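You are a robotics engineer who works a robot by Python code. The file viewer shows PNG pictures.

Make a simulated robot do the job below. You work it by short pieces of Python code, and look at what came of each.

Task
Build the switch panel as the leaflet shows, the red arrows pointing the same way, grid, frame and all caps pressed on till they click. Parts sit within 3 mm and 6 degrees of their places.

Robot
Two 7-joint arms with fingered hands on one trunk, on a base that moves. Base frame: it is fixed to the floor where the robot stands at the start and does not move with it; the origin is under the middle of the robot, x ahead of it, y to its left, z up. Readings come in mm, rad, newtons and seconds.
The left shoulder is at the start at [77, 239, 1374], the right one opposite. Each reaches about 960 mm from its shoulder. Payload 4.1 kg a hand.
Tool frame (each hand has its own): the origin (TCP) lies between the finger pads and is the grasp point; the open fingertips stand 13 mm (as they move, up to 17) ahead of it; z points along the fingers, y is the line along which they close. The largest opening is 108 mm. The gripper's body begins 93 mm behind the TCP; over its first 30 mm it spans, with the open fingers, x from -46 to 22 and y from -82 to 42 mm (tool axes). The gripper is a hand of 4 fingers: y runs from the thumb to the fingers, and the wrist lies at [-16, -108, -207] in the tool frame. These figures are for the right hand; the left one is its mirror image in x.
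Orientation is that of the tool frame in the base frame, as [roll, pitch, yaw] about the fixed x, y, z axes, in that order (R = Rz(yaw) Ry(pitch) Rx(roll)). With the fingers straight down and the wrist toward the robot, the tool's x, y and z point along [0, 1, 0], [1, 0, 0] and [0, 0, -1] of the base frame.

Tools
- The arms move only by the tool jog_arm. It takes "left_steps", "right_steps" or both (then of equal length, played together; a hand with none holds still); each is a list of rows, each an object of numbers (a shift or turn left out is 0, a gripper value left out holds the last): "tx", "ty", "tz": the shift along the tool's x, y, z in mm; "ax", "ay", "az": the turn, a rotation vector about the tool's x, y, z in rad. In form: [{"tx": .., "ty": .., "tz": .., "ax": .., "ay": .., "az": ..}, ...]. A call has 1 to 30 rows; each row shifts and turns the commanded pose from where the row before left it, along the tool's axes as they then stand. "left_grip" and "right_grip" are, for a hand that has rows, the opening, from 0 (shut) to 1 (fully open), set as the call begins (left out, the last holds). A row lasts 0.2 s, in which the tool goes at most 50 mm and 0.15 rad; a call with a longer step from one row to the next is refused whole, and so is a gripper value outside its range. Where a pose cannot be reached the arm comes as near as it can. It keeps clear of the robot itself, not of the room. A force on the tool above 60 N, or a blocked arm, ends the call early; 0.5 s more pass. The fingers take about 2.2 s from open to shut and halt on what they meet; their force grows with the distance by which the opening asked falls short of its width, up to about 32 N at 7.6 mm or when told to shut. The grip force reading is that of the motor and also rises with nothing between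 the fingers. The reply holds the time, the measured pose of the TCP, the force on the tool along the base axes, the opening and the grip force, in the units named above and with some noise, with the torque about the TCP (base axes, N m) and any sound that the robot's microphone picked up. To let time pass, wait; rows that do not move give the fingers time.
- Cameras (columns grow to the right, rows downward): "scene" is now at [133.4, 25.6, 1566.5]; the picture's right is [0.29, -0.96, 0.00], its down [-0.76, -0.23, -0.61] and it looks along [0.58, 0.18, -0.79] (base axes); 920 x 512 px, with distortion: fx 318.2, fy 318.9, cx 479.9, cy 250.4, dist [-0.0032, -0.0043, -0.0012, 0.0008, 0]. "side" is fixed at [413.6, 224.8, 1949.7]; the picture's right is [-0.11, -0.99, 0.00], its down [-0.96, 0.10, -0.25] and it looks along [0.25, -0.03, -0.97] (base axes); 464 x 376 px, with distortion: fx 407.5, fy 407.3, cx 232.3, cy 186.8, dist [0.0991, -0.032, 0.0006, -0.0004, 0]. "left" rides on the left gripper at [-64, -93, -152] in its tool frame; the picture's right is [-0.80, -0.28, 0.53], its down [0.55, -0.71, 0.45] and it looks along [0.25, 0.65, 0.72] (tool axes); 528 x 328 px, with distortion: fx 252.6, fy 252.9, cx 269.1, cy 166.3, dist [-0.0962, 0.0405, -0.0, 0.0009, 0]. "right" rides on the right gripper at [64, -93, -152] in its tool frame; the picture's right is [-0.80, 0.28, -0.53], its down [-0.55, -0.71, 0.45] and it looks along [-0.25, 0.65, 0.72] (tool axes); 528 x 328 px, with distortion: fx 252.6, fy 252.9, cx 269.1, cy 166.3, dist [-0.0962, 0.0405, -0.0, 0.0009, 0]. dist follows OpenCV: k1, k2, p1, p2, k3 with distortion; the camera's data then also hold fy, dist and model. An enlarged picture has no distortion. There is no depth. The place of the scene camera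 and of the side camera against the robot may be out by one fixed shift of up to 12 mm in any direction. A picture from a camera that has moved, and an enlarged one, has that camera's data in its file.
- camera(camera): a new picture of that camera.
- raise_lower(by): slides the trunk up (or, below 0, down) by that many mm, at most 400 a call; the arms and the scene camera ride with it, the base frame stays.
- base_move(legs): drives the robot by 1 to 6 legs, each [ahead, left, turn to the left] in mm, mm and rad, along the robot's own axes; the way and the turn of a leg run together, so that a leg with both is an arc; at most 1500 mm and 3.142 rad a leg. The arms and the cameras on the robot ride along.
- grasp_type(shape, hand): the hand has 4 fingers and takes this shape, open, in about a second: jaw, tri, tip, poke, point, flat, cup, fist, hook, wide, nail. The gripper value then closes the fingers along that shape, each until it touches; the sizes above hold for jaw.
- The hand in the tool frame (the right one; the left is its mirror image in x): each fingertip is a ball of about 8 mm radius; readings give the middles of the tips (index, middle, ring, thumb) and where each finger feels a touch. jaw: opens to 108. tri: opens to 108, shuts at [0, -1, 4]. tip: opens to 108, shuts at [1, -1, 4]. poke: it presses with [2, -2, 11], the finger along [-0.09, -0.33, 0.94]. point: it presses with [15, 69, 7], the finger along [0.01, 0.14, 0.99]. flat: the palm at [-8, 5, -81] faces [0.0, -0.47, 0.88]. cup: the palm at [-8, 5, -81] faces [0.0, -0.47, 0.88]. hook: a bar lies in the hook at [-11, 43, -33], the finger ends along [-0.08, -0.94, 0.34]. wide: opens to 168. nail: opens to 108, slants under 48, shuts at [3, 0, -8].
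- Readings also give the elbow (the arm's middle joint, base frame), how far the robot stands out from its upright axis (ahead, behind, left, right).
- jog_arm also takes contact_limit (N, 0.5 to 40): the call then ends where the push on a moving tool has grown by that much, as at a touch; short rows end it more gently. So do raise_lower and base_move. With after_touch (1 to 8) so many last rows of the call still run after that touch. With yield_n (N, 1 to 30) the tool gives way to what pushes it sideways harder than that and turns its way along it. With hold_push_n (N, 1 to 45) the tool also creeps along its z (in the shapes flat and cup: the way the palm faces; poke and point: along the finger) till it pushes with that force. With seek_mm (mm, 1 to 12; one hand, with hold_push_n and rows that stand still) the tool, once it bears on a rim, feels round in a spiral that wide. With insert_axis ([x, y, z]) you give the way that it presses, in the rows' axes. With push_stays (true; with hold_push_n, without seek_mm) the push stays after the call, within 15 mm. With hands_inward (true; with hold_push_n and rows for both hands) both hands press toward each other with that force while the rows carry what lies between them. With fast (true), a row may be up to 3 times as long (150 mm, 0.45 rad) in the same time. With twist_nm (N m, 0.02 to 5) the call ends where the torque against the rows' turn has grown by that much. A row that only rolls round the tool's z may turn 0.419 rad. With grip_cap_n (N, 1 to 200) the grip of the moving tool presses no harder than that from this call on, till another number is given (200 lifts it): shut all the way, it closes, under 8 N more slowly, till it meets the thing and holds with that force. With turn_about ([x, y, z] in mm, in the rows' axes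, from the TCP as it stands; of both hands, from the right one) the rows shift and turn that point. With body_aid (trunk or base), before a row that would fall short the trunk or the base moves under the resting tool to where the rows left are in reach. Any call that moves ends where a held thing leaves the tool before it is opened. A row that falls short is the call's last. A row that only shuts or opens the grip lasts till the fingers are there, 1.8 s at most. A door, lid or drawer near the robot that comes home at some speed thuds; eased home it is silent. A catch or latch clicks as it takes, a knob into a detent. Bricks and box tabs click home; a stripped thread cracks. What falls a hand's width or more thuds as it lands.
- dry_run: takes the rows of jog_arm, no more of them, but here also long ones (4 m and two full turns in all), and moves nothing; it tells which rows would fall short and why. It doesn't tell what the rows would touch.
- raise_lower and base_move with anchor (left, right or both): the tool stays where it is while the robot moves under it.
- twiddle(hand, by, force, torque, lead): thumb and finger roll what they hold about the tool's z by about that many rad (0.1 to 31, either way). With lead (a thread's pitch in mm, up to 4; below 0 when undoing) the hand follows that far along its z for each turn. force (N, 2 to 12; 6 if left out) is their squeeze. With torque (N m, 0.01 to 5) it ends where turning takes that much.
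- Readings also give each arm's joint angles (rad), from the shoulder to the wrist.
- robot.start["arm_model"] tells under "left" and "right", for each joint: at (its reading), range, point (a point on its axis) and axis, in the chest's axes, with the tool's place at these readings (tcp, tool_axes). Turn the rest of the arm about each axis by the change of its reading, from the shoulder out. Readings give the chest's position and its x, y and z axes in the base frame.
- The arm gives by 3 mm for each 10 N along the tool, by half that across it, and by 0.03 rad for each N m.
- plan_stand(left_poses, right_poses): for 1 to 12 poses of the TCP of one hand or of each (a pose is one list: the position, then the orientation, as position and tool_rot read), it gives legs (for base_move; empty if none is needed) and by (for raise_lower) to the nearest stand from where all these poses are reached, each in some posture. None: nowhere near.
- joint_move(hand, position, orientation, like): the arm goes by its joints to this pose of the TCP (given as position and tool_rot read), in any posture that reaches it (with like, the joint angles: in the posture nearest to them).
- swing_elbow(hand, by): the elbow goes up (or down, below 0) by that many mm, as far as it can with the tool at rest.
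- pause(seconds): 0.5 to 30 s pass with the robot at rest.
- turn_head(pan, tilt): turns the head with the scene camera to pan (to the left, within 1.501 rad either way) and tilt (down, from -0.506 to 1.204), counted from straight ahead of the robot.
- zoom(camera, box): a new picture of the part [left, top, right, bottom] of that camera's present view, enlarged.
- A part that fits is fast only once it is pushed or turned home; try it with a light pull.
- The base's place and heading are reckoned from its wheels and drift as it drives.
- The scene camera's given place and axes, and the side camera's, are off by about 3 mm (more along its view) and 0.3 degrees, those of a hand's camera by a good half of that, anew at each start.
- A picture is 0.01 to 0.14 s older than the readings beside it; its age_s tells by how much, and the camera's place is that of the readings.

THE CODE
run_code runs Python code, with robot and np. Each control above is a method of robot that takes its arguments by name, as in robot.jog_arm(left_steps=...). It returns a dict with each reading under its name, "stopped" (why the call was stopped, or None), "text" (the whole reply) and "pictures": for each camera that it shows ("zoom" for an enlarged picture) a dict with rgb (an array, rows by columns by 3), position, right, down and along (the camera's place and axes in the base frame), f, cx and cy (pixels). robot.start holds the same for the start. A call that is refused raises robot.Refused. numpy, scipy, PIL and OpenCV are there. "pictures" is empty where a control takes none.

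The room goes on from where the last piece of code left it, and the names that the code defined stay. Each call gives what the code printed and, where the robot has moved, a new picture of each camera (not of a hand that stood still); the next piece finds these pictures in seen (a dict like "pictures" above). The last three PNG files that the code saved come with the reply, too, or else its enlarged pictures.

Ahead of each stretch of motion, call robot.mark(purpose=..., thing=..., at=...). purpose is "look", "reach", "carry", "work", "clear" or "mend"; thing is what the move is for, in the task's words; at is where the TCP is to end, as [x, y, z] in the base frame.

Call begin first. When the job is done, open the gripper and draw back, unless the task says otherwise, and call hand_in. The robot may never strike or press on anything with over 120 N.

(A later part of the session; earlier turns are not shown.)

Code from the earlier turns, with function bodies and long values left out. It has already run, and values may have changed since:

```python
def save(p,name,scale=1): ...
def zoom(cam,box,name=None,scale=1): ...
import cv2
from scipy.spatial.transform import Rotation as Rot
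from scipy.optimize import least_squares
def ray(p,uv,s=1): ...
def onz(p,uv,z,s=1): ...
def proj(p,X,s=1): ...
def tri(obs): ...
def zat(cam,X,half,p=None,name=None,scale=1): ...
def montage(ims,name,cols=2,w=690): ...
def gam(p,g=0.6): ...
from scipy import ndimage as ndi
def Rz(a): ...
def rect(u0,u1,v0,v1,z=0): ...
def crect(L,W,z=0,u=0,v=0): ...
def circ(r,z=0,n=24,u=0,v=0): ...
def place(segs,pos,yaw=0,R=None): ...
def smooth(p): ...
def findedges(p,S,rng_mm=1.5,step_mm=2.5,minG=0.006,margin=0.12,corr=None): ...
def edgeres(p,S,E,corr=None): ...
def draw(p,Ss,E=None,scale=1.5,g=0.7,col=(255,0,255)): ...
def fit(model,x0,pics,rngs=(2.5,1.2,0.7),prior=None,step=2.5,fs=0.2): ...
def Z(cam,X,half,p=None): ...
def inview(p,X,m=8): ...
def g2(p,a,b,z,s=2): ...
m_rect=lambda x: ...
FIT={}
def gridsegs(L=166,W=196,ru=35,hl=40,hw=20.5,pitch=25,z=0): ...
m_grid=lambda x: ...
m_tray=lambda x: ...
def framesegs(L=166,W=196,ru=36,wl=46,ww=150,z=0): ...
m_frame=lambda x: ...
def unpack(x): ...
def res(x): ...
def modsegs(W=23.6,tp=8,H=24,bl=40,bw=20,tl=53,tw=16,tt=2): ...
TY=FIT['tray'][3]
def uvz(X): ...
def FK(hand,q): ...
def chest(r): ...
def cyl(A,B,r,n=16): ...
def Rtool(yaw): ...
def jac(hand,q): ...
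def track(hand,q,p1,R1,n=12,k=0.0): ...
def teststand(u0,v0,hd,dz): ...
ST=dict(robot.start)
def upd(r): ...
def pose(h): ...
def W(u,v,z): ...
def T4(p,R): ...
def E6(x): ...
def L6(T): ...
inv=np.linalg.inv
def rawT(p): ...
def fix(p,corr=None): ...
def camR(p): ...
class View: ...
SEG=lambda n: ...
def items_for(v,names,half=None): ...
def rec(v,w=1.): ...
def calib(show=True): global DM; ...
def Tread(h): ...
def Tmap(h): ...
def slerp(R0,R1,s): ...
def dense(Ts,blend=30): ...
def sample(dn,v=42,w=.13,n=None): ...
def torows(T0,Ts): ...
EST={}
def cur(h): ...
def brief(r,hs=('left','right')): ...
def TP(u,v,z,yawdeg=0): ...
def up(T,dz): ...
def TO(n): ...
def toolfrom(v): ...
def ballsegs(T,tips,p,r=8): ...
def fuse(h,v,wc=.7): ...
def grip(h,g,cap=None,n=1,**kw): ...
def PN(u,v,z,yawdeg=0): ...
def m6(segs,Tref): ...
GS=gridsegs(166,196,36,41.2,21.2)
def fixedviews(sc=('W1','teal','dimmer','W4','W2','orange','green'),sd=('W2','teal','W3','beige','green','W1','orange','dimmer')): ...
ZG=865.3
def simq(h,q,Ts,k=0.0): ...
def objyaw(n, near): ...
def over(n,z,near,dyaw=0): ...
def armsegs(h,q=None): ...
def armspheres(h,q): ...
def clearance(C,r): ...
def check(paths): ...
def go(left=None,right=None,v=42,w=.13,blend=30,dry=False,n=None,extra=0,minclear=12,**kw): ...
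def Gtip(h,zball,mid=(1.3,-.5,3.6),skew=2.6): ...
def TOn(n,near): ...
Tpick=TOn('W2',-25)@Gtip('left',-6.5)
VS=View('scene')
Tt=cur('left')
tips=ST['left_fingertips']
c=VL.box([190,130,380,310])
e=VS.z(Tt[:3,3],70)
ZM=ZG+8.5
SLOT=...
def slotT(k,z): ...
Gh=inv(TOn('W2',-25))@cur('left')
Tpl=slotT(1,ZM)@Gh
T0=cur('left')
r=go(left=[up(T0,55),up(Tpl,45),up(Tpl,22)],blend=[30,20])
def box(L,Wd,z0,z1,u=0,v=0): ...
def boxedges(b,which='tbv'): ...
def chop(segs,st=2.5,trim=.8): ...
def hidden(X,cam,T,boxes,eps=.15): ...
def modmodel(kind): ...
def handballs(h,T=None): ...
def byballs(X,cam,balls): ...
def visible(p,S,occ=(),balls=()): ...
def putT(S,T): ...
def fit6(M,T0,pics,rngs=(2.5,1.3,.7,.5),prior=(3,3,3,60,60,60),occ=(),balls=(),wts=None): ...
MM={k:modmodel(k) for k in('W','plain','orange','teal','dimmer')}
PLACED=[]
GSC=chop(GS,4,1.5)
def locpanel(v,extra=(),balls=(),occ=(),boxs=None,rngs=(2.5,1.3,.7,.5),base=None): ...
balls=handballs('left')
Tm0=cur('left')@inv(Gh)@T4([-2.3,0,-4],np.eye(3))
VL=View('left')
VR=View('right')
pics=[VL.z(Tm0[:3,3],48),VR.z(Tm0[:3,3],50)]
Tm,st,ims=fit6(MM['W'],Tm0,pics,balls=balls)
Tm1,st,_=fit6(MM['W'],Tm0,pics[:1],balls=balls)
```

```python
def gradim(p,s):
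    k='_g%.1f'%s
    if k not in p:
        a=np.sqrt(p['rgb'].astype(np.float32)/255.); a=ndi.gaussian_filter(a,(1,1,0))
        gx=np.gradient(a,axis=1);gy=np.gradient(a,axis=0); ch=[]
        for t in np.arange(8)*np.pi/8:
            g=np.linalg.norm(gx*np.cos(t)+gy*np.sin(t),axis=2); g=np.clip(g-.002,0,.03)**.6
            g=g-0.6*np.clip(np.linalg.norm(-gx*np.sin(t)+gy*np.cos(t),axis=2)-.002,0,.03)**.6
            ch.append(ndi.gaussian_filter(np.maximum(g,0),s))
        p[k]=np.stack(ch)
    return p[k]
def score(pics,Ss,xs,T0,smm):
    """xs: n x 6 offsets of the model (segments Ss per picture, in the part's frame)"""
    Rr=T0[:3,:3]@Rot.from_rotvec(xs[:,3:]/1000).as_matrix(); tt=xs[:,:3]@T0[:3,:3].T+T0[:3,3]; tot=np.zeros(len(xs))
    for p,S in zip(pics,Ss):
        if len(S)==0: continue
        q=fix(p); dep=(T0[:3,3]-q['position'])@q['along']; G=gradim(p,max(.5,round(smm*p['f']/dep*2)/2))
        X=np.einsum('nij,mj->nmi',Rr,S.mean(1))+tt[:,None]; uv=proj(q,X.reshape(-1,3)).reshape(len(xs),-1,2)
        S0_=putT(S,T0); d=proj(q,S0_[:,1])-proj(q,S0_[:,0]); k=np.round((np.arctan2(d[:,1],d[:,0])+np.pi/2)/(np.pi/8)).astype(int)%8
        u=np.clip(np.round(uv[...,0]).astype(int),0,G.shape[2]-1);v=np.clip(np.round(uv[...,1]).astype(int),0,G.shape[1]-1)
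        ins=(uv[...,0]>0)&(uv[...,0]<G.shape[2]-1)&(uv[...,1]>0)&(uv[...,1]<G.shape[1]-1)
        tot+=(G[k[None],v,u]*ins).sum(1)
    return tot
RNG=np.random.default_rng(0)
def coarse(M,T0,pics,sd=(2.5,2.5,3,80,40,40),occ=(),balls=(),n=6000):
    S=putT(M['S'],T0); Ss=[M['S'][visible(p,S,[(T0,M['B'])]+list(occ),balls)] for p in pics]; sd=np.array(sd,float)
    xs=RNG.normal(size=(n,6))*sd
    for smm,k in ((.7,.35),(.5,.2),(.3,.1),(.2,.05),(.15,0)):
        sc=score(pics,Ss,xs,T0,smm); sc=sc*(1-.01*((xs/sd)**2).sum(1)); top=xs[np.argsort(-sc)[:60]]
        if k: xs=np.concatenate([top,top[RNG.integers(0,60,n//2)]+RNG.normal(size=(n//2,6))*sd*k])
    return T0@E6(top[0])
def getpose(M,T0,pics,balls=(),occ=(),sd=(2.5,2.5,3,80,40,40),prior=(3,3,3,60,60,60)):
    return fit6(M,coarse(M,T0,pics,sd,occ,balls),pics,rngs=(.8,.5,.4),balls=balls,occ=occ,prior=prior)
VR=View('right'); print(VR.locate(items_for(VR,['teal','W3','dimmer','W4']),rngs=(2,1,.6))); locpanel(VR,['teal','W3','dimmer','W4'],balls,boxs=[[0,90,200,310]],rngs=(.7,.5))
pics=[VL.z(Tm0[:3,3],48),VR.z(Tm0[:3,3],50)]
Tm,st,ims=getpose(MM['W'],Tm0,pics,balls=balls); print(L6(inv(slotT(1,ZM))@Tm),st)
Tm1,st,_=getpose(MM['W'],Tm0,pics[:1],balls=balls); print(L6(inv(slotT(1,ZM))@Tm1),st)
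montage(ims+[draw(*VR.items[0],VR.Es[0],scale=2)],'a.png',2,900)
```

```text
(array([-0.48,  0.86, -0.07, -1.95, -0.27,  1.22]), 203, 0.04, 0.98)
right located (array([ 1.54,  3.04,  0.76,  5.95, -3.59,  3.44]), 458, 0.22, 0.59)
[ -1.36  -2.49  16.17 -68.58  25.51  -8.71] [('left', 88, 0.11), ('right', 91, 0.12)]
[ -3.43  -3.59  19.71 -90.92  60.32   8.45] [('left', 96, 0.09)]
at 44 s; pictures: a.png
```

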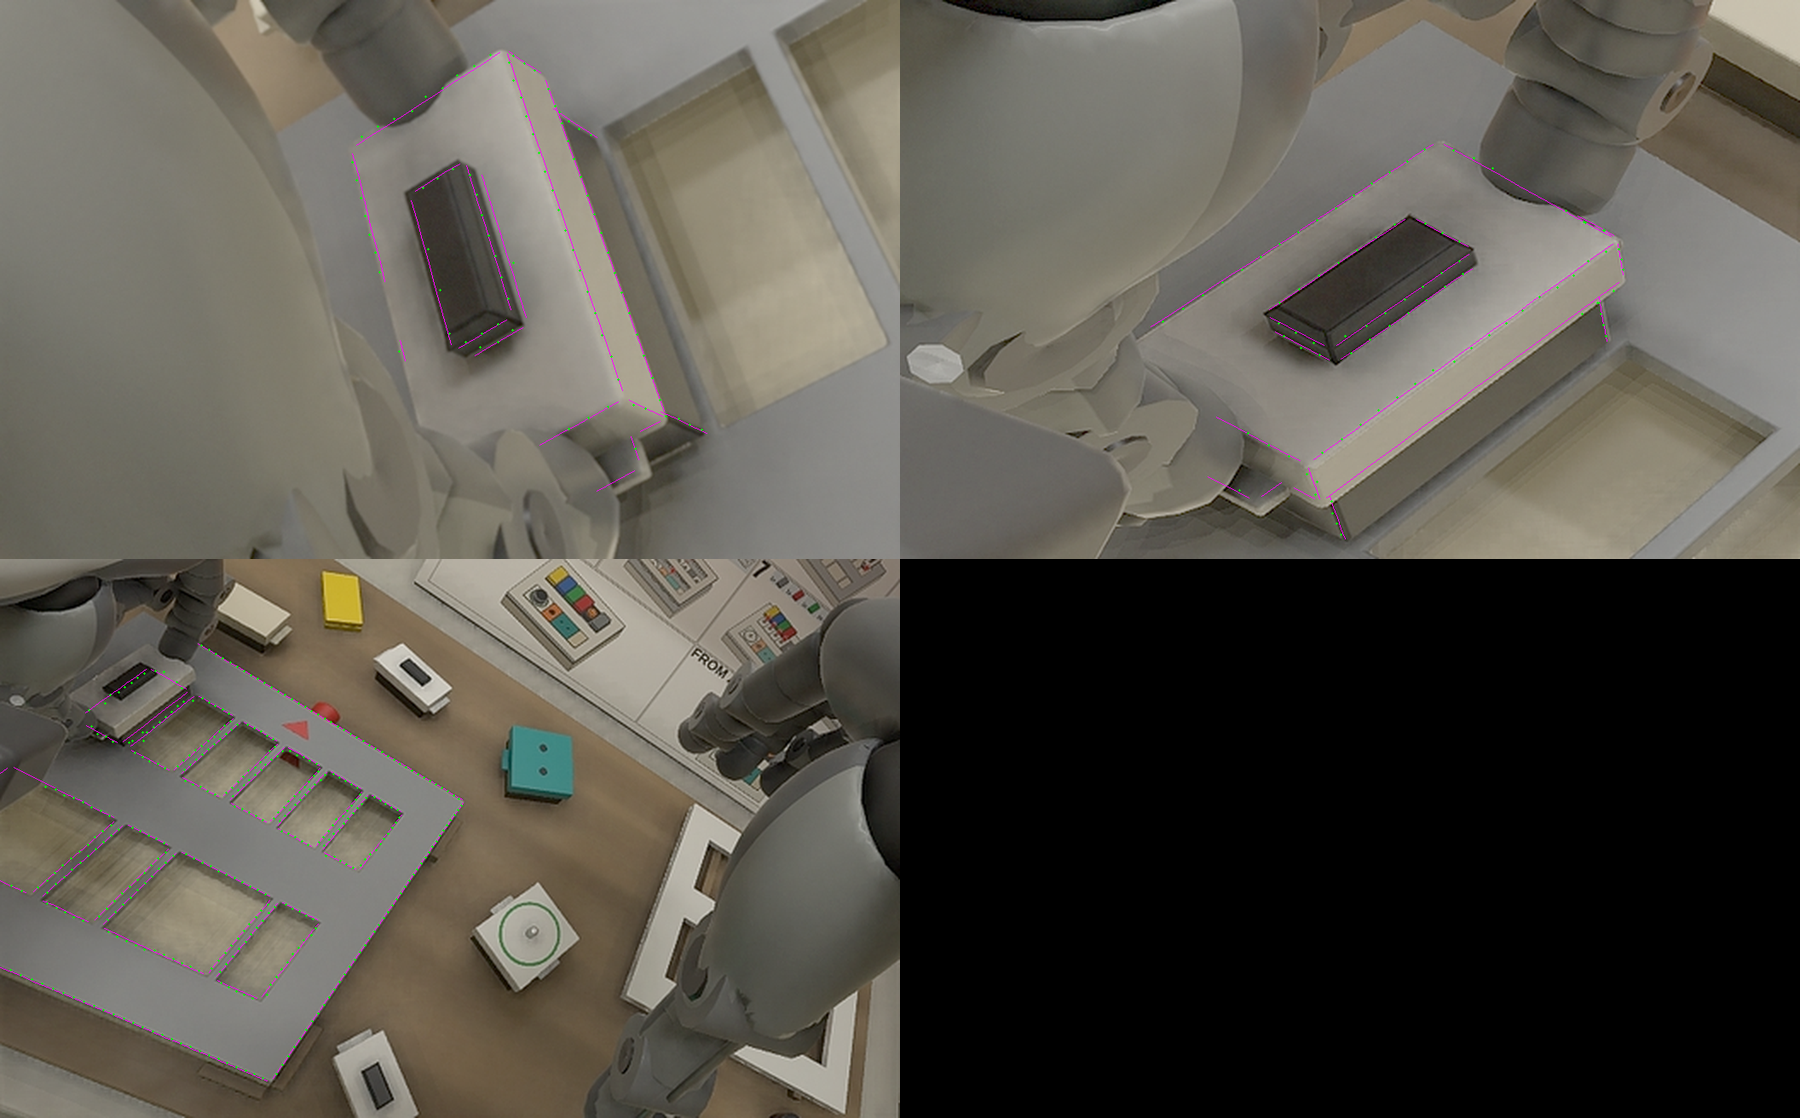

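```python
def offs(lo,hi):
    k=hi['f']/lo['f']; g=lambda p: cv2.cvtColor(p['rgb'],cv2.COLOR_RGB2GRAY).astype(np.float32)
    A=ndi.gaussian_filter(g(hi),k*.5); B=g(lo); h,w=A.shape
    u0,v0=(10-hi['cx'])/k+lo['cx'],(10-hi['cy'])/k+lo['cy']; u1,v1=(w-10-hi['cx'])/k+lo['cx'],(h-10-hi['cy'])/k+lo['cy']
    U,V=np.meshgrid(np.arange(int(max(u0,0))+2,int(min(u1,B.shape[1]))-1),np.arange(int(max(v0,0))+2,int(min(v1,B.shape[0]))-1))
    def f(x): return (ndi.map_coordinates(A,[(V+x[1]-lo['cy'])*k+hi['cy'],(U+x[0]-lo['cx'])*k+hi['cx']],order=1)*x[2]+x[3]-B[V,U]).ravel()
    return k,least_squares(f,[0,0,1,0],diff_step=None,x_scale=[1,1,.1,10]).x
for v,big,sm in ((VR,[0,90,200,310],[120,150,170,190]),(VR,[0,90,200,310],[20,180,80,220]),(VL,[240,80,528,300],[300,170,380,230]),(VL,[240,80,528,300],[400,130,480,190])):
    lo=v.box(big);hi=v.box(sm); print(v.cam,lo['f'],lo['cx'],lo['cy'],offs(lo,hi))
VS=View('scene');lo=VS.box([400,200,700,400]);hi=VS.box([560,290,640,340]);print(lo['rgb'].shape,offs(lo,hi))
VD=View('side');lo=VD.box([150,100,350,260]);hi=VD.box([240,140,300,200]);print(lo['rgb'].shape,offs(lo,hi))
```

```text
right 356.6 404.1 114.0 (5.635165451486259, array([  0.09,   0.11,   1.08, -13.94]))
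right 356.6 404.1 114.0 (5.450925406618059, array([ 0.02,  0.02,  0.83, 11.12]))
left 357.4 122.8 128.9 (3.7831561275881365, array([ 0.  ,  0.  ,  0.98, -7.94]))
left 357.4 122.8 128.9 (3.683547845551203, array([  0.  ,   0.  ,   1.12, -13.65]))
(511, 920, 3) (4.0, array([ 0.33,  0.28,  1.04, -4.25]))
(380, 464, 3) (2.7167332352322893, array([ 0.21,  0.3 ,  1.05, -4.24]))
at 44 s; pictures: 343_zoom.png, 345_zoom.png, 346_zoom.png
```

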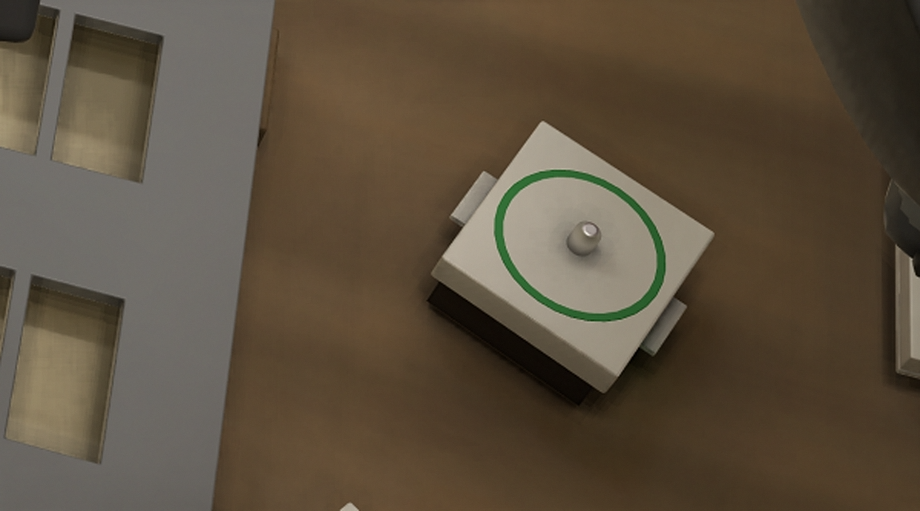

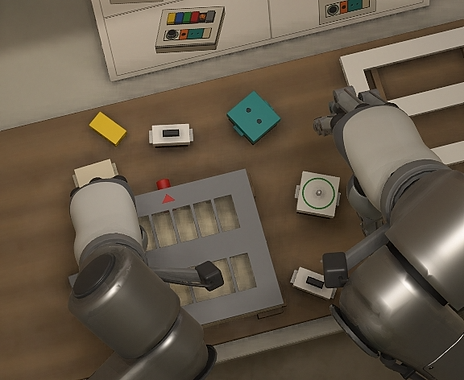

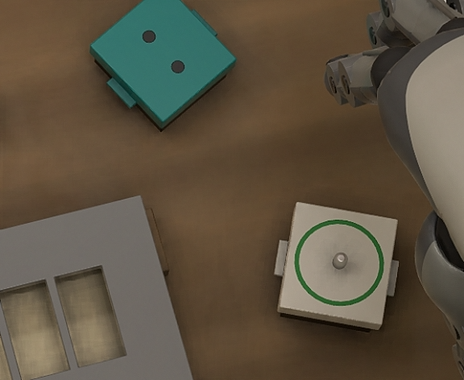

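```python
def offs(lo,hi):
    k=hi['f']/lo['f']; g=lambda p: cv2.cvtColor(p['rgb'],cv2.COLOR_RGB2GRAY).astype(np.float64)
    A=ndi.gaussian_filter(g(hi),k*.5); B=g(lo); h,w=A.shape
    u0,v0=(10-hi['cx'])/k+lo['cx'],(10-hi['cy'])/k+lo['cy']; u1,v1=(w-10-hi['cx'])/k+lo['cx'],(h-10-hi['cy'])/k+lo['cy']
    U,V=np.meshgrid(np.arange(int(max(u0,0))+2,int(min(u1,B.shape[1]))-1),np.arange(int(max(v0,0))+2,int(min(v1,B.shape[0]))-1))
    def f(x): return (ndi.map_coordinates(A,[(V+x[1]-lo['cy'])*k+hi['cy'],(U+x[0]-lo['cx'])*k+hi['cx']],order=1)*x[2]+x[3]-B[V,U]).ravel()
    return round(k,2),round(.5-.5/k,2),least_squares(f,[0.1,0.1,1,0.1]).x
for v,big,sm in ((VR,[0,90,200,310],[120,150,170,190]),(VR,[0,90,200,310],[20,180,80,220]),(VL,[240,80,528,300],[300,170,380,230]),(VL,[240,80,528,300],[400,130,480,190]),(VS,[400,200,700,400],[560,290,640,340]),(VD,[150,100,350,260],[240,140,300,200])):
    print(v.cam,offs(v.box(big),v.box(sm)))
save(np.zeros((8,8,3),np.uint8),'a.png')
```

```text
right (5.64, 0.41, array([  0.39,   0.37,   1.06, -14.78]))
right (5.45, 0.41, array([ 0.6 ,  0.04,  0.81, 10.46]))
left (3.78, 0.37, array([ 0.01,  0.02,  0.98, -7.74]))
left (3.68, 0.36, array([  0.22,   0.09,   1.22, -13.91]))
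scene (4.0, 0.38, array([ 0.38,  0.35,  1.02, -2.85]))
side (2.72, 0.32, array([ 0.24,  0.32,  1.05, -4.23]))
at 44 s; pictures: a.png
```

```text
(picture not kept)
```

```python
def zoom(cam,box,name=None,scale=1):
    z=robot.zoom(camera=cam,box=[float(x) for x in box])['pictures']['zoom']; z['cx']-=.5; z['cy']-=.5
    if name: save(z,name,scale)
    return z
def tiles(v,pts,half):
    out=[]
    for X in pts:
        if inview(fix(v.full),X,15): out.append(v.z(X,half))
    return out
def locpanel(v,balls=(),occ=(),rngs=(2,1,.6,.4),base=None,half=None,extra=(),zb=None):
    S=putT(GSC if base is None else base,TO('grid')); oc=[(T,M['B']) for T,M in PLACED]+list(occ)
    S=np.concatenate([S]+[putT(M['S'],T) for T,M in PLACED]); S=S[visible(v.full,S,oc,balls)]
    half=half or {'scene':110,'side':75}.get(v.cam,75)
    pics=tiles(v,[W(u,w,zb or ZG) for u in(45,-40) for w in(48,-48)],half)
    out=v.locate([(p,S) for p in pics]+items_for(v,extra),rngs=rngs,step=9); print(v.cam,'located',out); return out
occ=[(Tm,MM['W']['B'])]
VL=View('left'); locpanel(VL,balls,occ)
VR=View('right'); locpanel(VR,balls,occ)
pics=[VL.z(Tm[:3,3]-[0,0,6],48),VR.z(Tm[:3,3]-[0,0,6],50)]
Tm,st,ims=getpose(MM['W'],Tm,pics,balls=balls); print(L6(inv(slotT(1,ZM))@Tm),st)
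for k in (0,1):
    Tm1,st,im=getpose(MM['W'],Tm,pics[k:k+1],balls=balls); print(L6(inv(slotT(1,ZM))@Tm1),st)
print('tool',uvz(toolfrom(VL)[:3,3]),L6(inv(Tmap('left'))@toolfrom(VL)),L6(inv(Tmap('right'))@toolfrom(VR)))
montage(ims+[draw(*VR.items[1],VR.Es[1],scale=2),draw(*VL.items[1],VL.Es[1],scale=2)],'a.png',2,900)
```

```text
left located (array([-0.36,  1.96, -0.81,  1.2 ,  2.04, -1.1 ]), 483, 0.12, 0.73)
right located (array([-1.06,  1.82, -0.55,  1.48,  1.33,  1.24]), 415, 0.07, 0.89)
[ -2.6   -3.38  18.86 -84.63  37.05  -4.05] [('left', 92, 0.12), ('right', 102, 0.12)]
[ -3.62  -3.72  19.92 -91.44  61.76   9.96] [('left', 95, 0.08)]
[ -4.48  -5.62  23.4  -94.64  64.07  17.1 ] [('right', 111, 0.08)]
tool [ 37.03  60.89 895.55] [-0.34  0.62 -0.18 -2.33 -2.34  0.21] [ 0.59 -1.04 -0.2  -1.44  0.32  2.3 ]
at 44 s; pictures: a.png
```

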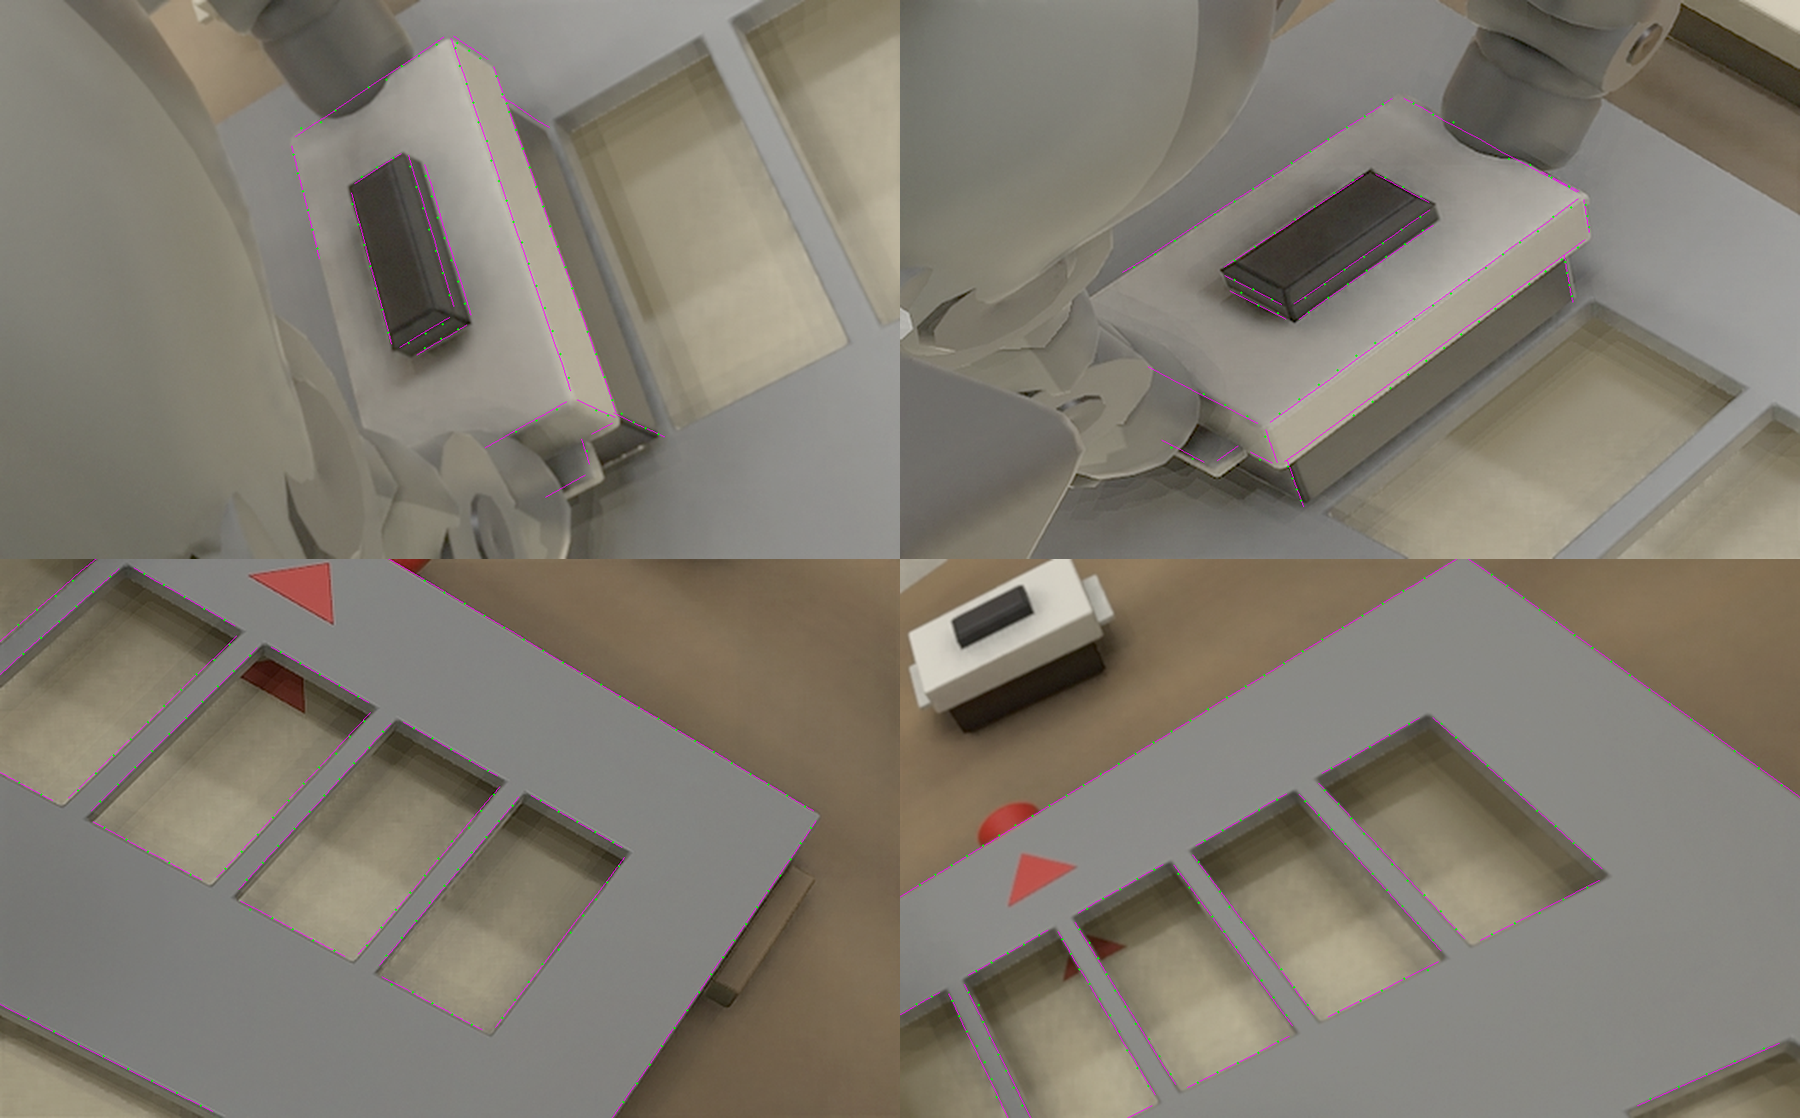

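```python
def modgeo(d,kind='W'):
    L,Wd,tp,tl,tw,tz,bl,bw,sl,sw,sh=d
    if kind in('teal','dimmer'): Wd+=25;bw+=25
    plate=box(L,Wd,-tp,0); tab=box(tl,tw,-tp,-tz); body=box(bl,bw,-23,-tp); B=[plate,tab,body]
    s=boxedges(plate)+boxedges(tab,'tb')+boxedges(body,'v')
    if kind=='W':
        st=box(sl,sw,0,sh); B+=[st,box(sl-2,sw-2,sh,sh+1)]; s+=boxedges(st,'tb')
    return np.array(s,float),B
def chopn(segs,ns,trim=.9):
    out=[]
    for (A,B),n in zip(segs,ns):
        L=np.linalg.norm(B-A); d=(B-A)/L; t=np.linspace(trim,L-trim,n+1); out+=[(A+d*t[i],A+d*t[i+1]) for i in range(n)]
    return np.array(out)
d0=np.array([45,23.6,8.7,53,16,7.2,40,20,20,8,3.]); s0,_=modgeo(d0); ns=[max(1,int(np.linalg.norm(B-A)/1.5)) for A,B in s0]
VS=View('scene'); locpanel(VS,balls,occ,extra=['teal','dimmer','W4','W1','orange'])
VD=View('side'); locpanel(VD,balls,occ,extra=['teal','dimmer','W1','orange','green'])
sets=[(Tm,pics,balls),(TO('W3'),[v.z(FIT['W3'][:3]-[0,0,8],48) for v in(VL,VR,VS,VD)],()),(TO('W4'),[v.z(FIT['W4'][:3]-[0,0,8],48) for v in(VR,VS)],())]
x=np.concatenate([d0,np.zeros(18)])
for rg in (1,.6,.5,.4):
    s,B=modgeo(x[:11]); S=chopn(s,ns); obs=[]
    for j,(T0,ps,bl) in enumerate(sets):
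        T=T0@E6(x[11+6*j:17+6*j]); Sw=putT(S,T)
        for p in ps: m=visible(p,Sw,[(T,B)],bl); obs.append((j,p,m,findedges(p,Sw[m],rg,9)))
    def f(x):
        S=chopn(modgeo(x[:11])[0],ns); Sw=[putT(S,T0@E6(x[11+6*j:17+6*j])) for j,(T0,_,_) in enumerate(sets)]
        return np.concatenate([edgeres(p,Sw[j][m],E) for j,p,m,E in obs]+[(x[:11]-d0)*.3])
    x=least_squares(f,x,loss='cauchy',f_scale=.15,x_scale='jac').x
print(x[:11]); print(x[11:].reshape(3,6)); print(L6(inv(slotT(1,ZM))@Tm@E6(x[11:17])))
S=chopn(modgeo(x[:11])[0],ns)
montage([draw(p,putT(S,sets[j][0]@E6(x[11+6*j:17+6*j]))[m],E,scale=2,g=.5) for j,p,m,E in obs[:4]],'a.png',2,900)
dM=x[:11].copy(); Tm2=Tm@E6(x[11:17])
```

```text
scene located (array([-2.62, -0.79, -0.17, -1.05,  2.8 , -0.38]), 695, 0.12, 0.76)
side located (array([-11.1 ,   3.22,  -2.47,   3.11,   9.37,  -0.82]), 581, 0.11, 0.78)
[44.89 23.49  9.23 53.09 16.03  7.78 39.94 19.96 19.95  7.94  3.61]
[[  1.     0.98  -1.97  23.13 -16.79  -0.89]
 [ -0.25   0.31  -0.02   8.72  -1.52  -1.02]
 [ -0.02   0.3   -0.72  -4.71  10.47   3.04]]
[ -1.67  -2.57  16.78 -61.55  20.17  -4.66]
at 44 s; pictures: a.png
```

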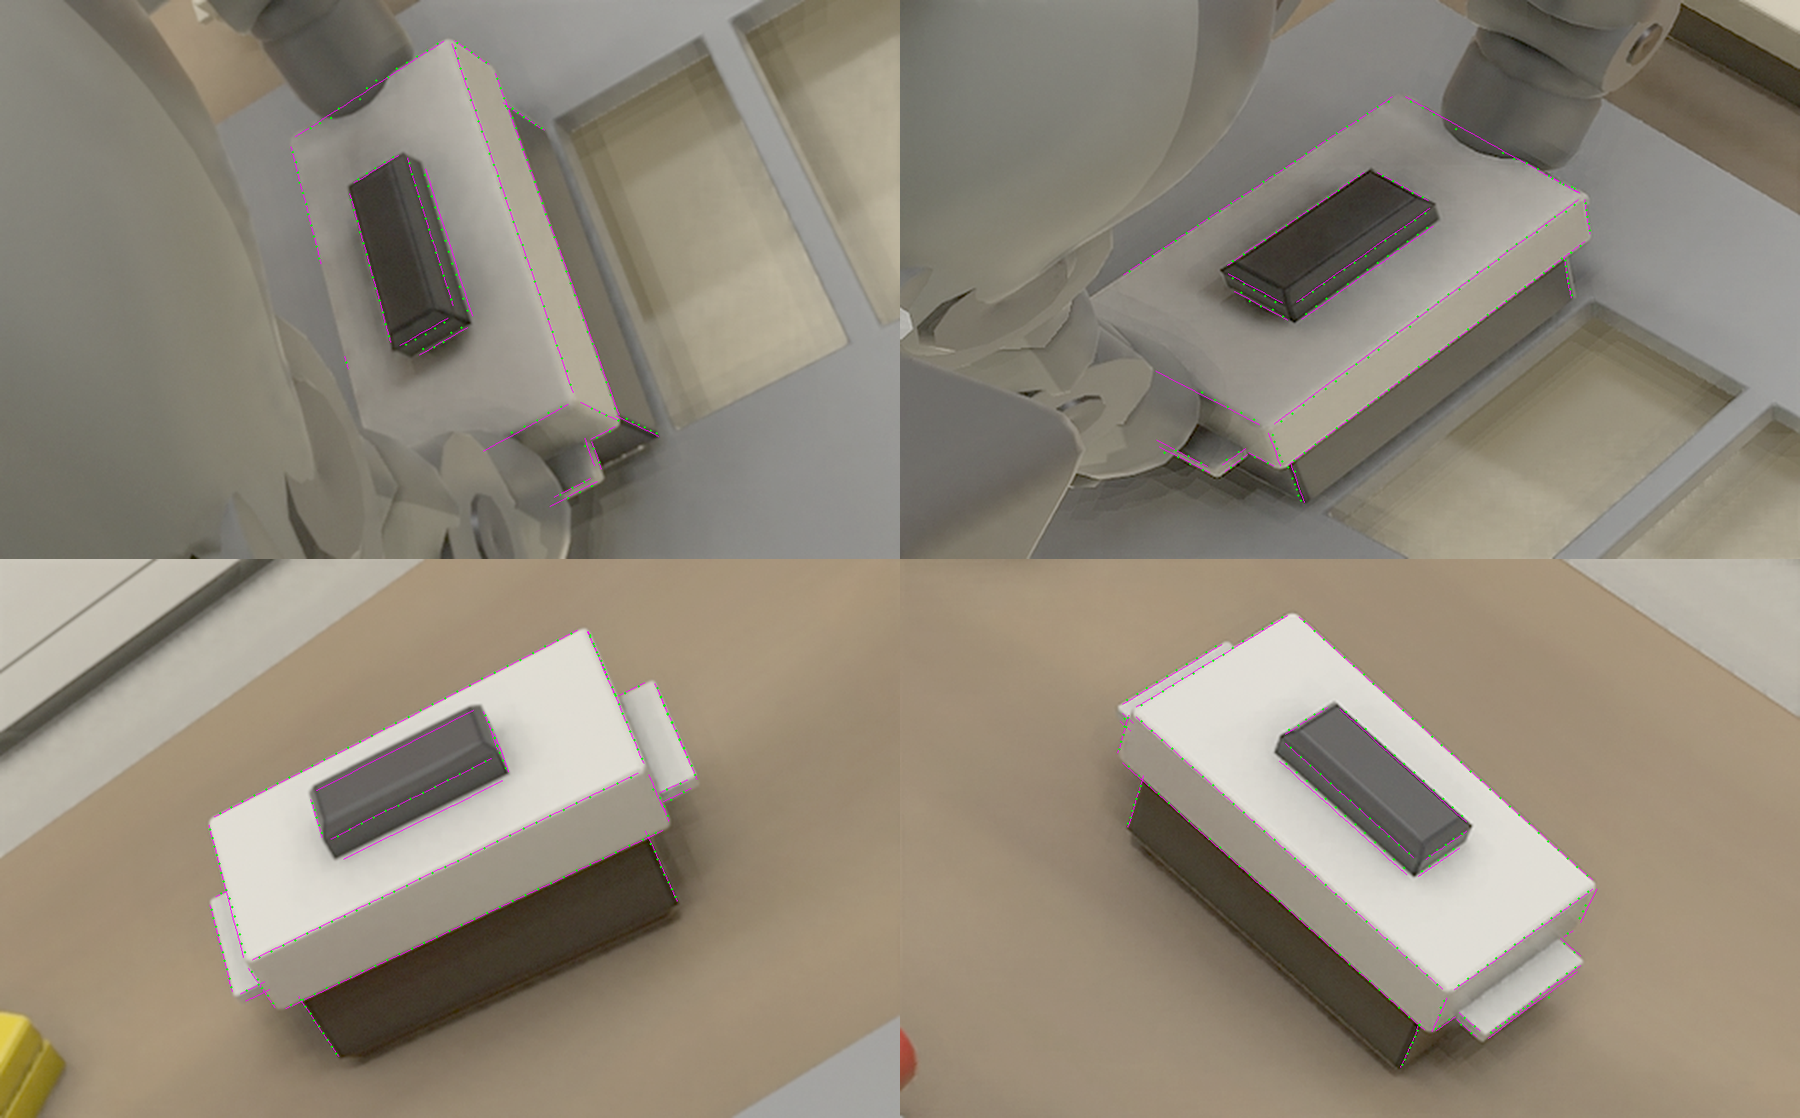

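```python
def modmodel(kind):
    s,B=modgeo([44.9,23.5,9.2,53,16,7.8,40,20,20,8,3.6],kind); S=chop([x for x in s],1.8,.9)
    ex=[]
    if kind=='orange': ex=circ(7,0.2,20)
    if kind=='teal': ex=circ(2.5,0.2,10,0,9.5)+circ(2.5,0.2,10,0,-9.5)
    return dict(B=B,S=np.concatenate([S,np.array(ex).reshape(-1,2,3)]))
MM={k:modmodel(k) for k in('W','plain','orange','teal','dimmer')}
ZM=ZG+9.2
rec(VL);rec(VR)
Gh=inv(Tm2)@cur('left'); Tpl=slotT(1,ZM)@Gh; print(uvz(Tpl[:3,3]))
r=go(left=[up(Tpl,16.5),up(Tpl,-0.5)],v=4,w=.03,blend=1,contact_limit=3)
```

```text
[ 38.42  63.72 878.79]
left uvz [ 40.2  62.2 895.8] yaw 2.7 tilt [0.02 0.05] F [-0.5  0.4  1.3] Tq [0.0, 0.01, 0.0] w 39.9 gf 9.5 elbow [-288.  320. 1030.] 
   tips [[-0.9, 24.9, 4.1], [9.9, -1.8, -63.7], [26.3, -4.8, -71.3], [3.1, -31.2, 3.3]] q [0.356, 0.304, -0.927, 1.82, -0.155, -1.489, 1.08]
t 45.2 stopped stopped in row 5 (left hand): the force on the tool changed by as much as was asked; the commanded pose now lies on the row's line, as far along as the tool got ['left_touch: [[0.0, 19.4, 3.7], -, -, [2.3, -25.9, 2.6]]', "left joints allow a turn about the tool's z of: [4.712, -1.047]", "stopped in row 5 (left hand): the force on the tool changed by as much as was asked; the commanded pose now lies on the row's line, as far along as the tool got"] chest z 1372.8
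at 45 s; pictures: scene, left, side
```

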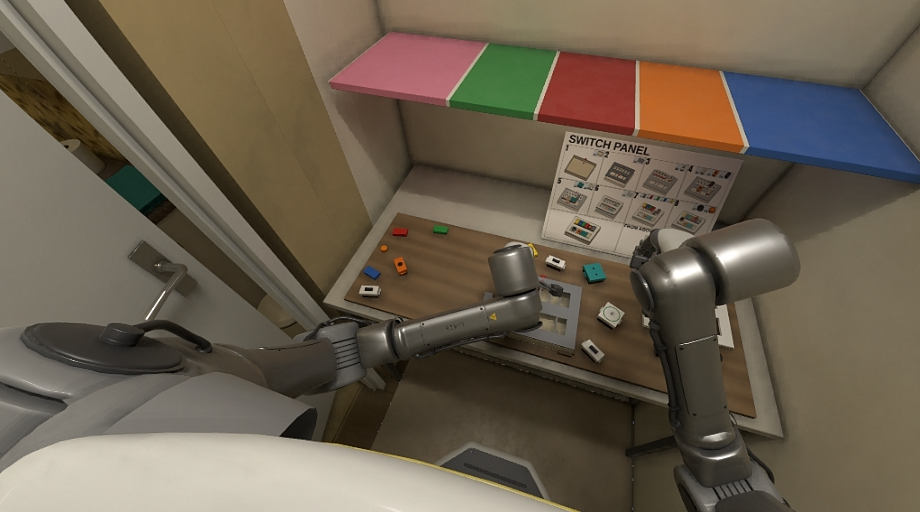

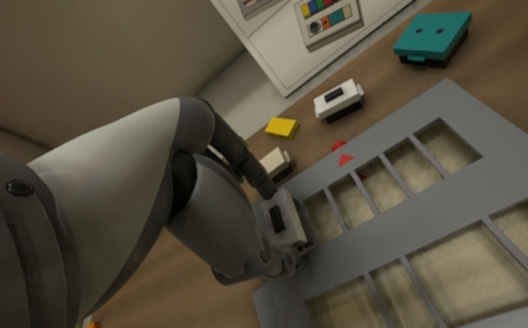

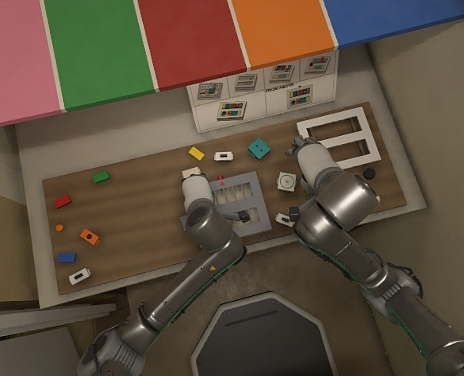

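```python
def measure(h,M,Gh,Tslot,other=None,base=None,zb=None,half=48,sd=(1.5,1.5,2,50,30,30),fixed=(),show=True,prior=(3,3,3,60,60,60)):
    """pose of the held part in the map, from the hand's camera (and others)"""
    v=View(h); balls=handballs(h,toolfrom(v)); T0=toolfrom(v)@inv(Gh); occ=[(T0,M['B'])]
    locpanel(v,balls,occ,base=base,zb=zb); Tt=toolfrom(v); balls=handballs(h,Tt); T0=Tt@inv(Gh); vs=[v]
    for c in ([other] if other else [])+list(fixed):
        o=View(c); locpanel(o,balls,occ,base=base,zb=zb); vs.append(o)
    pics=[o.z(T0[:3,3]-[0,0,5],half) for o in vs]
    oc=[(T,Mm['B']) for T,Mm in PLACED]
    Tm,st,ims=getpose(M,T0,pics,balls=balls,occ=oc,sd=sd,prior=prior)
    print('part vs place',L6(inv(Tslot)@Tm),st); print('tool cam',uvz(Tt[:3,3]),'cam-reading',L6(inv(Tmap(h))@Tt),'part in tool',(inv(Tt)@Tm)[:3,3])
    if show: montage(ims,'a.png',2,800)
    return Tm,Tt,vs
Tm,Tt,vs=measure('left',MM['W'],Gh,slotT(1,ZM),'right')
```

```text
left located (array([-1.79,  0.42,  0.29,  1.71,  0.96, -1.84]), 274, 0.09, 0.79)
right located (array([ 1.1 ,  0.1 , -1.19,  0.7 ,  0.6 , -0.75]), 428, 0.08, 0.88)
part vs place [  0.81  -1.33  16.73 -75.05  19.44   1.73] [('left', 140, 0.11), ('right', 141, 0.09)]
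tool cam [ 39.83  62.02 895.58] cam-reading [-0.13 -0.36  0.17 -0.69  0.01  1.14] part in tool [-0.82 -3.21  4.23]
at 45 s; pictures: a.png
```

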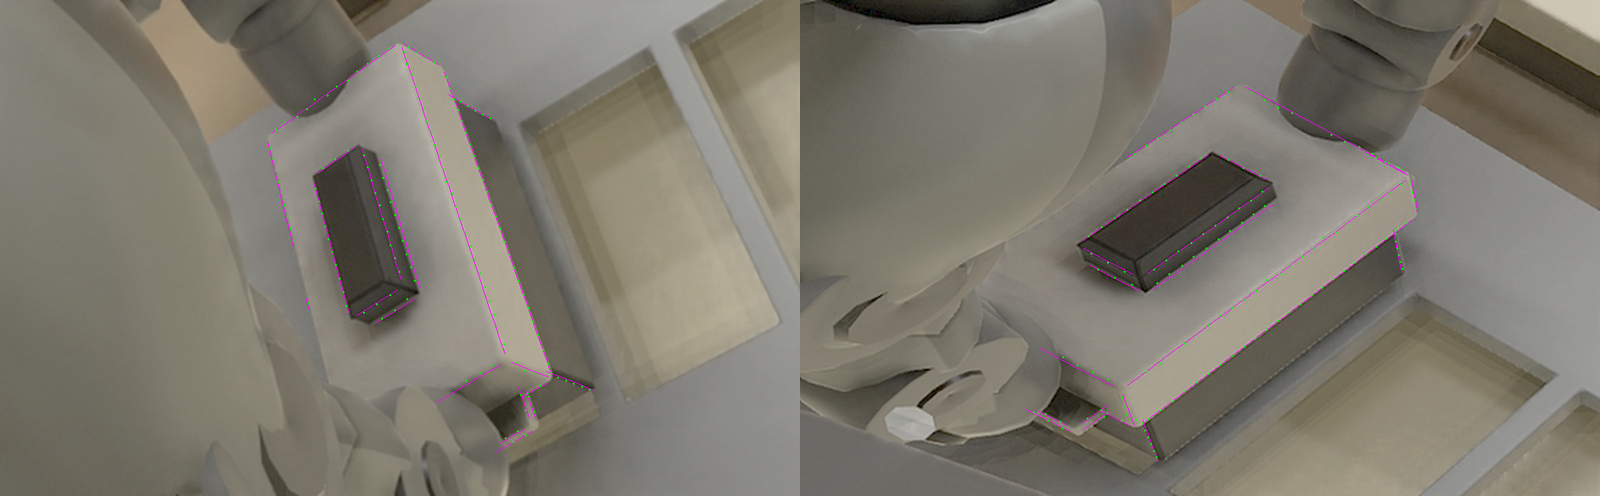

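```python
fuse('left',vs[0]); Gh=inv(Tm)@Tt
Tg=slotT(1,ZM+19.5)@E6([0,0.4,0,-20,0,0])@Gh
r=go(left=[up(cur('left'),2.5),Tg],v=4,w=.03,blend=1,extra=1)
Tm,Tt,vs=measure('left',MM['W'],Gh,slotT(1,ZM),'right')
```

```text
left reading - plan (tool axes) [ 1.6  0.8  0.3 -0.2  9.9 -0.5]
left uvz [ 39.7  65.2 898.4] yaw 2.4 tilt [0.04 0.12] F [-0.6 -0.3 -0.6] Tq [-0.02, 0.01, 0.0] w 39.4 gf 8.4 elbow [-285.  313. 1032.] 
   tips [[-0.9, 24.9, 4.1], [9.9, -1.8, -63.7], [26.3, -4.8, -71.3], [3.1, -31.2, 3.3]] q [0.367, 0.297, -0.955, 1.812, -0.202, -1.527, 1.073]
t 47.1 stopped None ['left_touch: [[0.1, 19.7, 4.3], -, -, [1.9, -24.8, 3.5]]', "left joints allow a turn about the tool's z of: [4.712, -1.047]"] chest z 1372.8
left located (array([-0.72,  0.74,  0.52,  0.25,  1.  , -0.35]), 287, 0.09, 0.77)
right located (array([ 1.19,  0.66, -1.45,  1.83,  0.59, -0.25]), 432, 0.08, 0.89)
part vs place [ 0.15  1.51 19.62 25.47 15.85  9.81] [('left', 133, 0.1), ('right', 119, 0.09)]
tool cam [ 39.19  64.71 898.49] cam-reading [-0.4  -0.53 -0.2   0.37 -3.22 -2.1 ] part in tool [-0.92 -3.32  4.13]
at 47 s; pictures: scene, left, side, a.png
```

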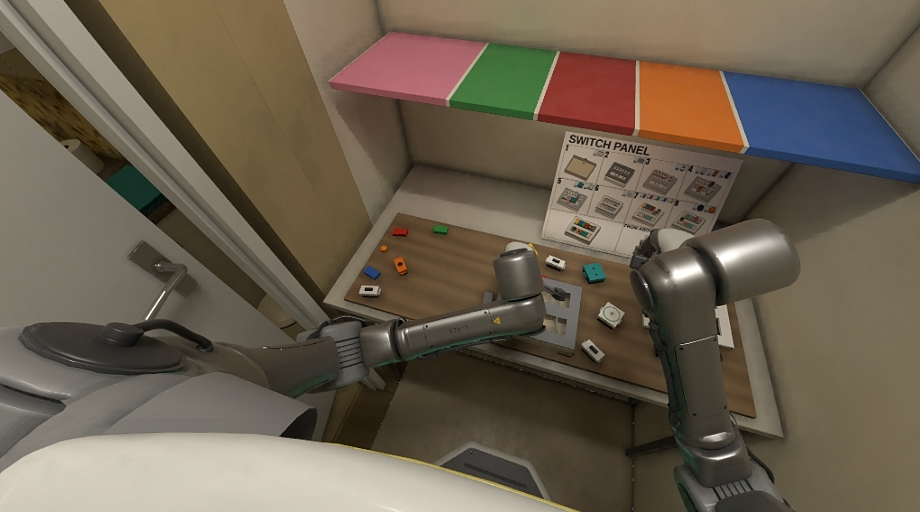

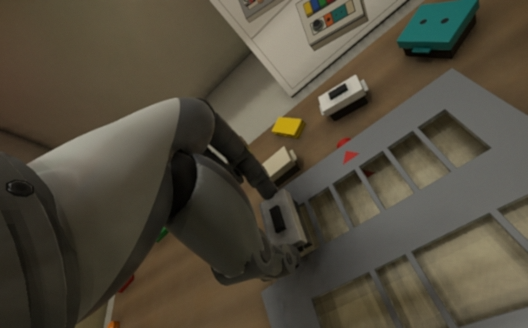

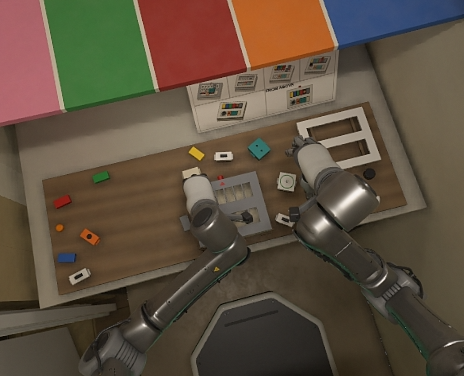

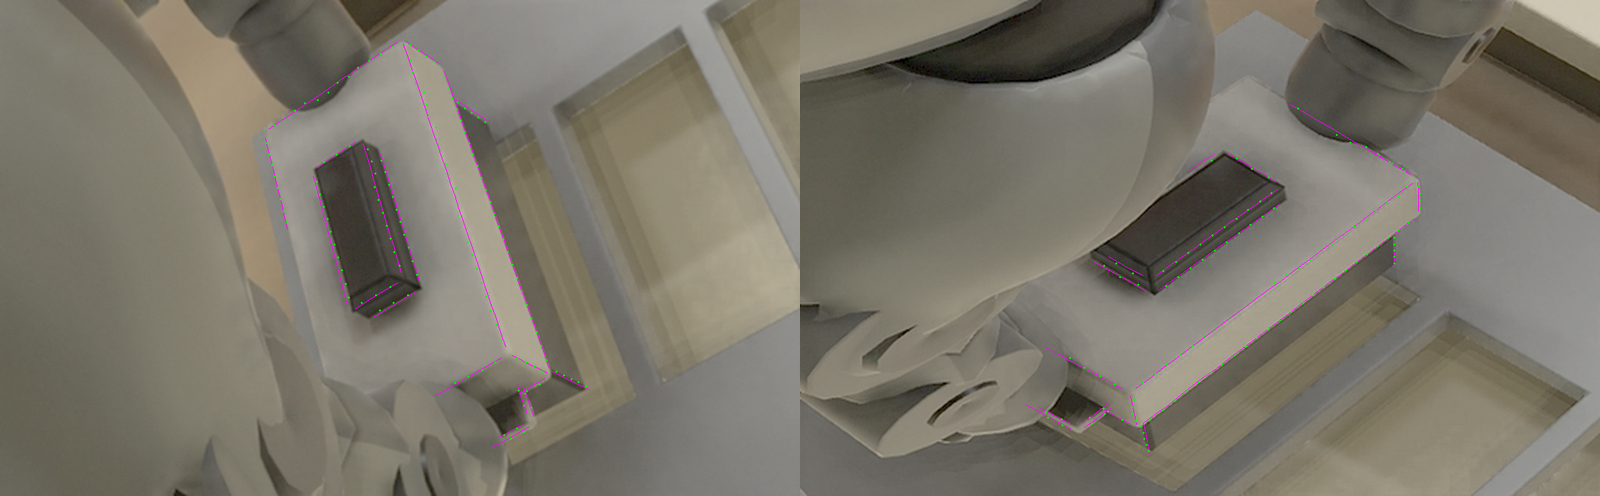

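```python
def lower(h,Tm,Tt,Tslot,z0,z1,v=4,lim=4,**kw):
    """correct the held part's offset at height z0 over its place, then go straight down to z1"""
    Gh=inv(Tm)@Tt; EST[h]=Tt.copy(); Tp=Tslot@Gh
    return go(**{h:[up(Tp,z0),up(Tp,z1)]},v=v,w=.03,blend=1,contact_limit=lim,**kw),Gh
r,Gh=lower('left',Tm,Tt,slotT(1,ZM),19,0.3)
Tm,Tt,vs=measure('left',MM['W'],Gh,slotT(1,ZM),'right')
```

```text
left uvz [ 39.7  63.6 895.5] yaw 2.1 tilt [0.07 0.09] F [-1.   0.1  0.4] Tq [-0.01, 0.0, 0.02] w 39.4 gf 9.2 elbow [-290.  321. 1030.] 
   tips [[-0.1, 24.7, 4.6], [9.9, -1.8, -63.7], [26.3, -4.8, -71.3], [3.1, -31.2, 3.3]] q [0.351, 0.304, -0.953, 1.815, -0.218, -1.485, 1.086]
t 48.5 stopped stopped in row 5 (left hand): the force on the tool changed by as much as was asked; the commanded pose now lies on the row's line, as far along as the tool got ['left_touch: [[-0.4, 19.9, 3.9], -, -, [1.7, -25.5, 2.2]]', "left joints allow a turn about the tool's z of: [4.712, -1.047]", "stopped in row 5 (left hand): the force on the tool changed by as much as was asked; the commanded pose now lies on the row's line, as far along as the tool got"] chest z 1372.8
left located (array([ 0.2 ,  0.27, -0.9 , -2.88,  0.16,  0.37]), 288, 0.08, 0.8)
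right located (array([ 1.25,  0.4 , -1.2 ,  1.12,  0.44, -0.57]), 432, 0.08, 0.88)
part vs place [  0.61   0.13  16.87   4.26 -12.33   5.63] [('left', 135, 0.08), ('right', 124, 0.13)]
tool cam [ 39.15  63.27 896.04] cam-reading [-0.3  -0.51 -0.64  2.7   0.87 -3.75] part in tool [-0.82 -2.91  4.43]
at 49 s; pictures: scene, side, a.png
```

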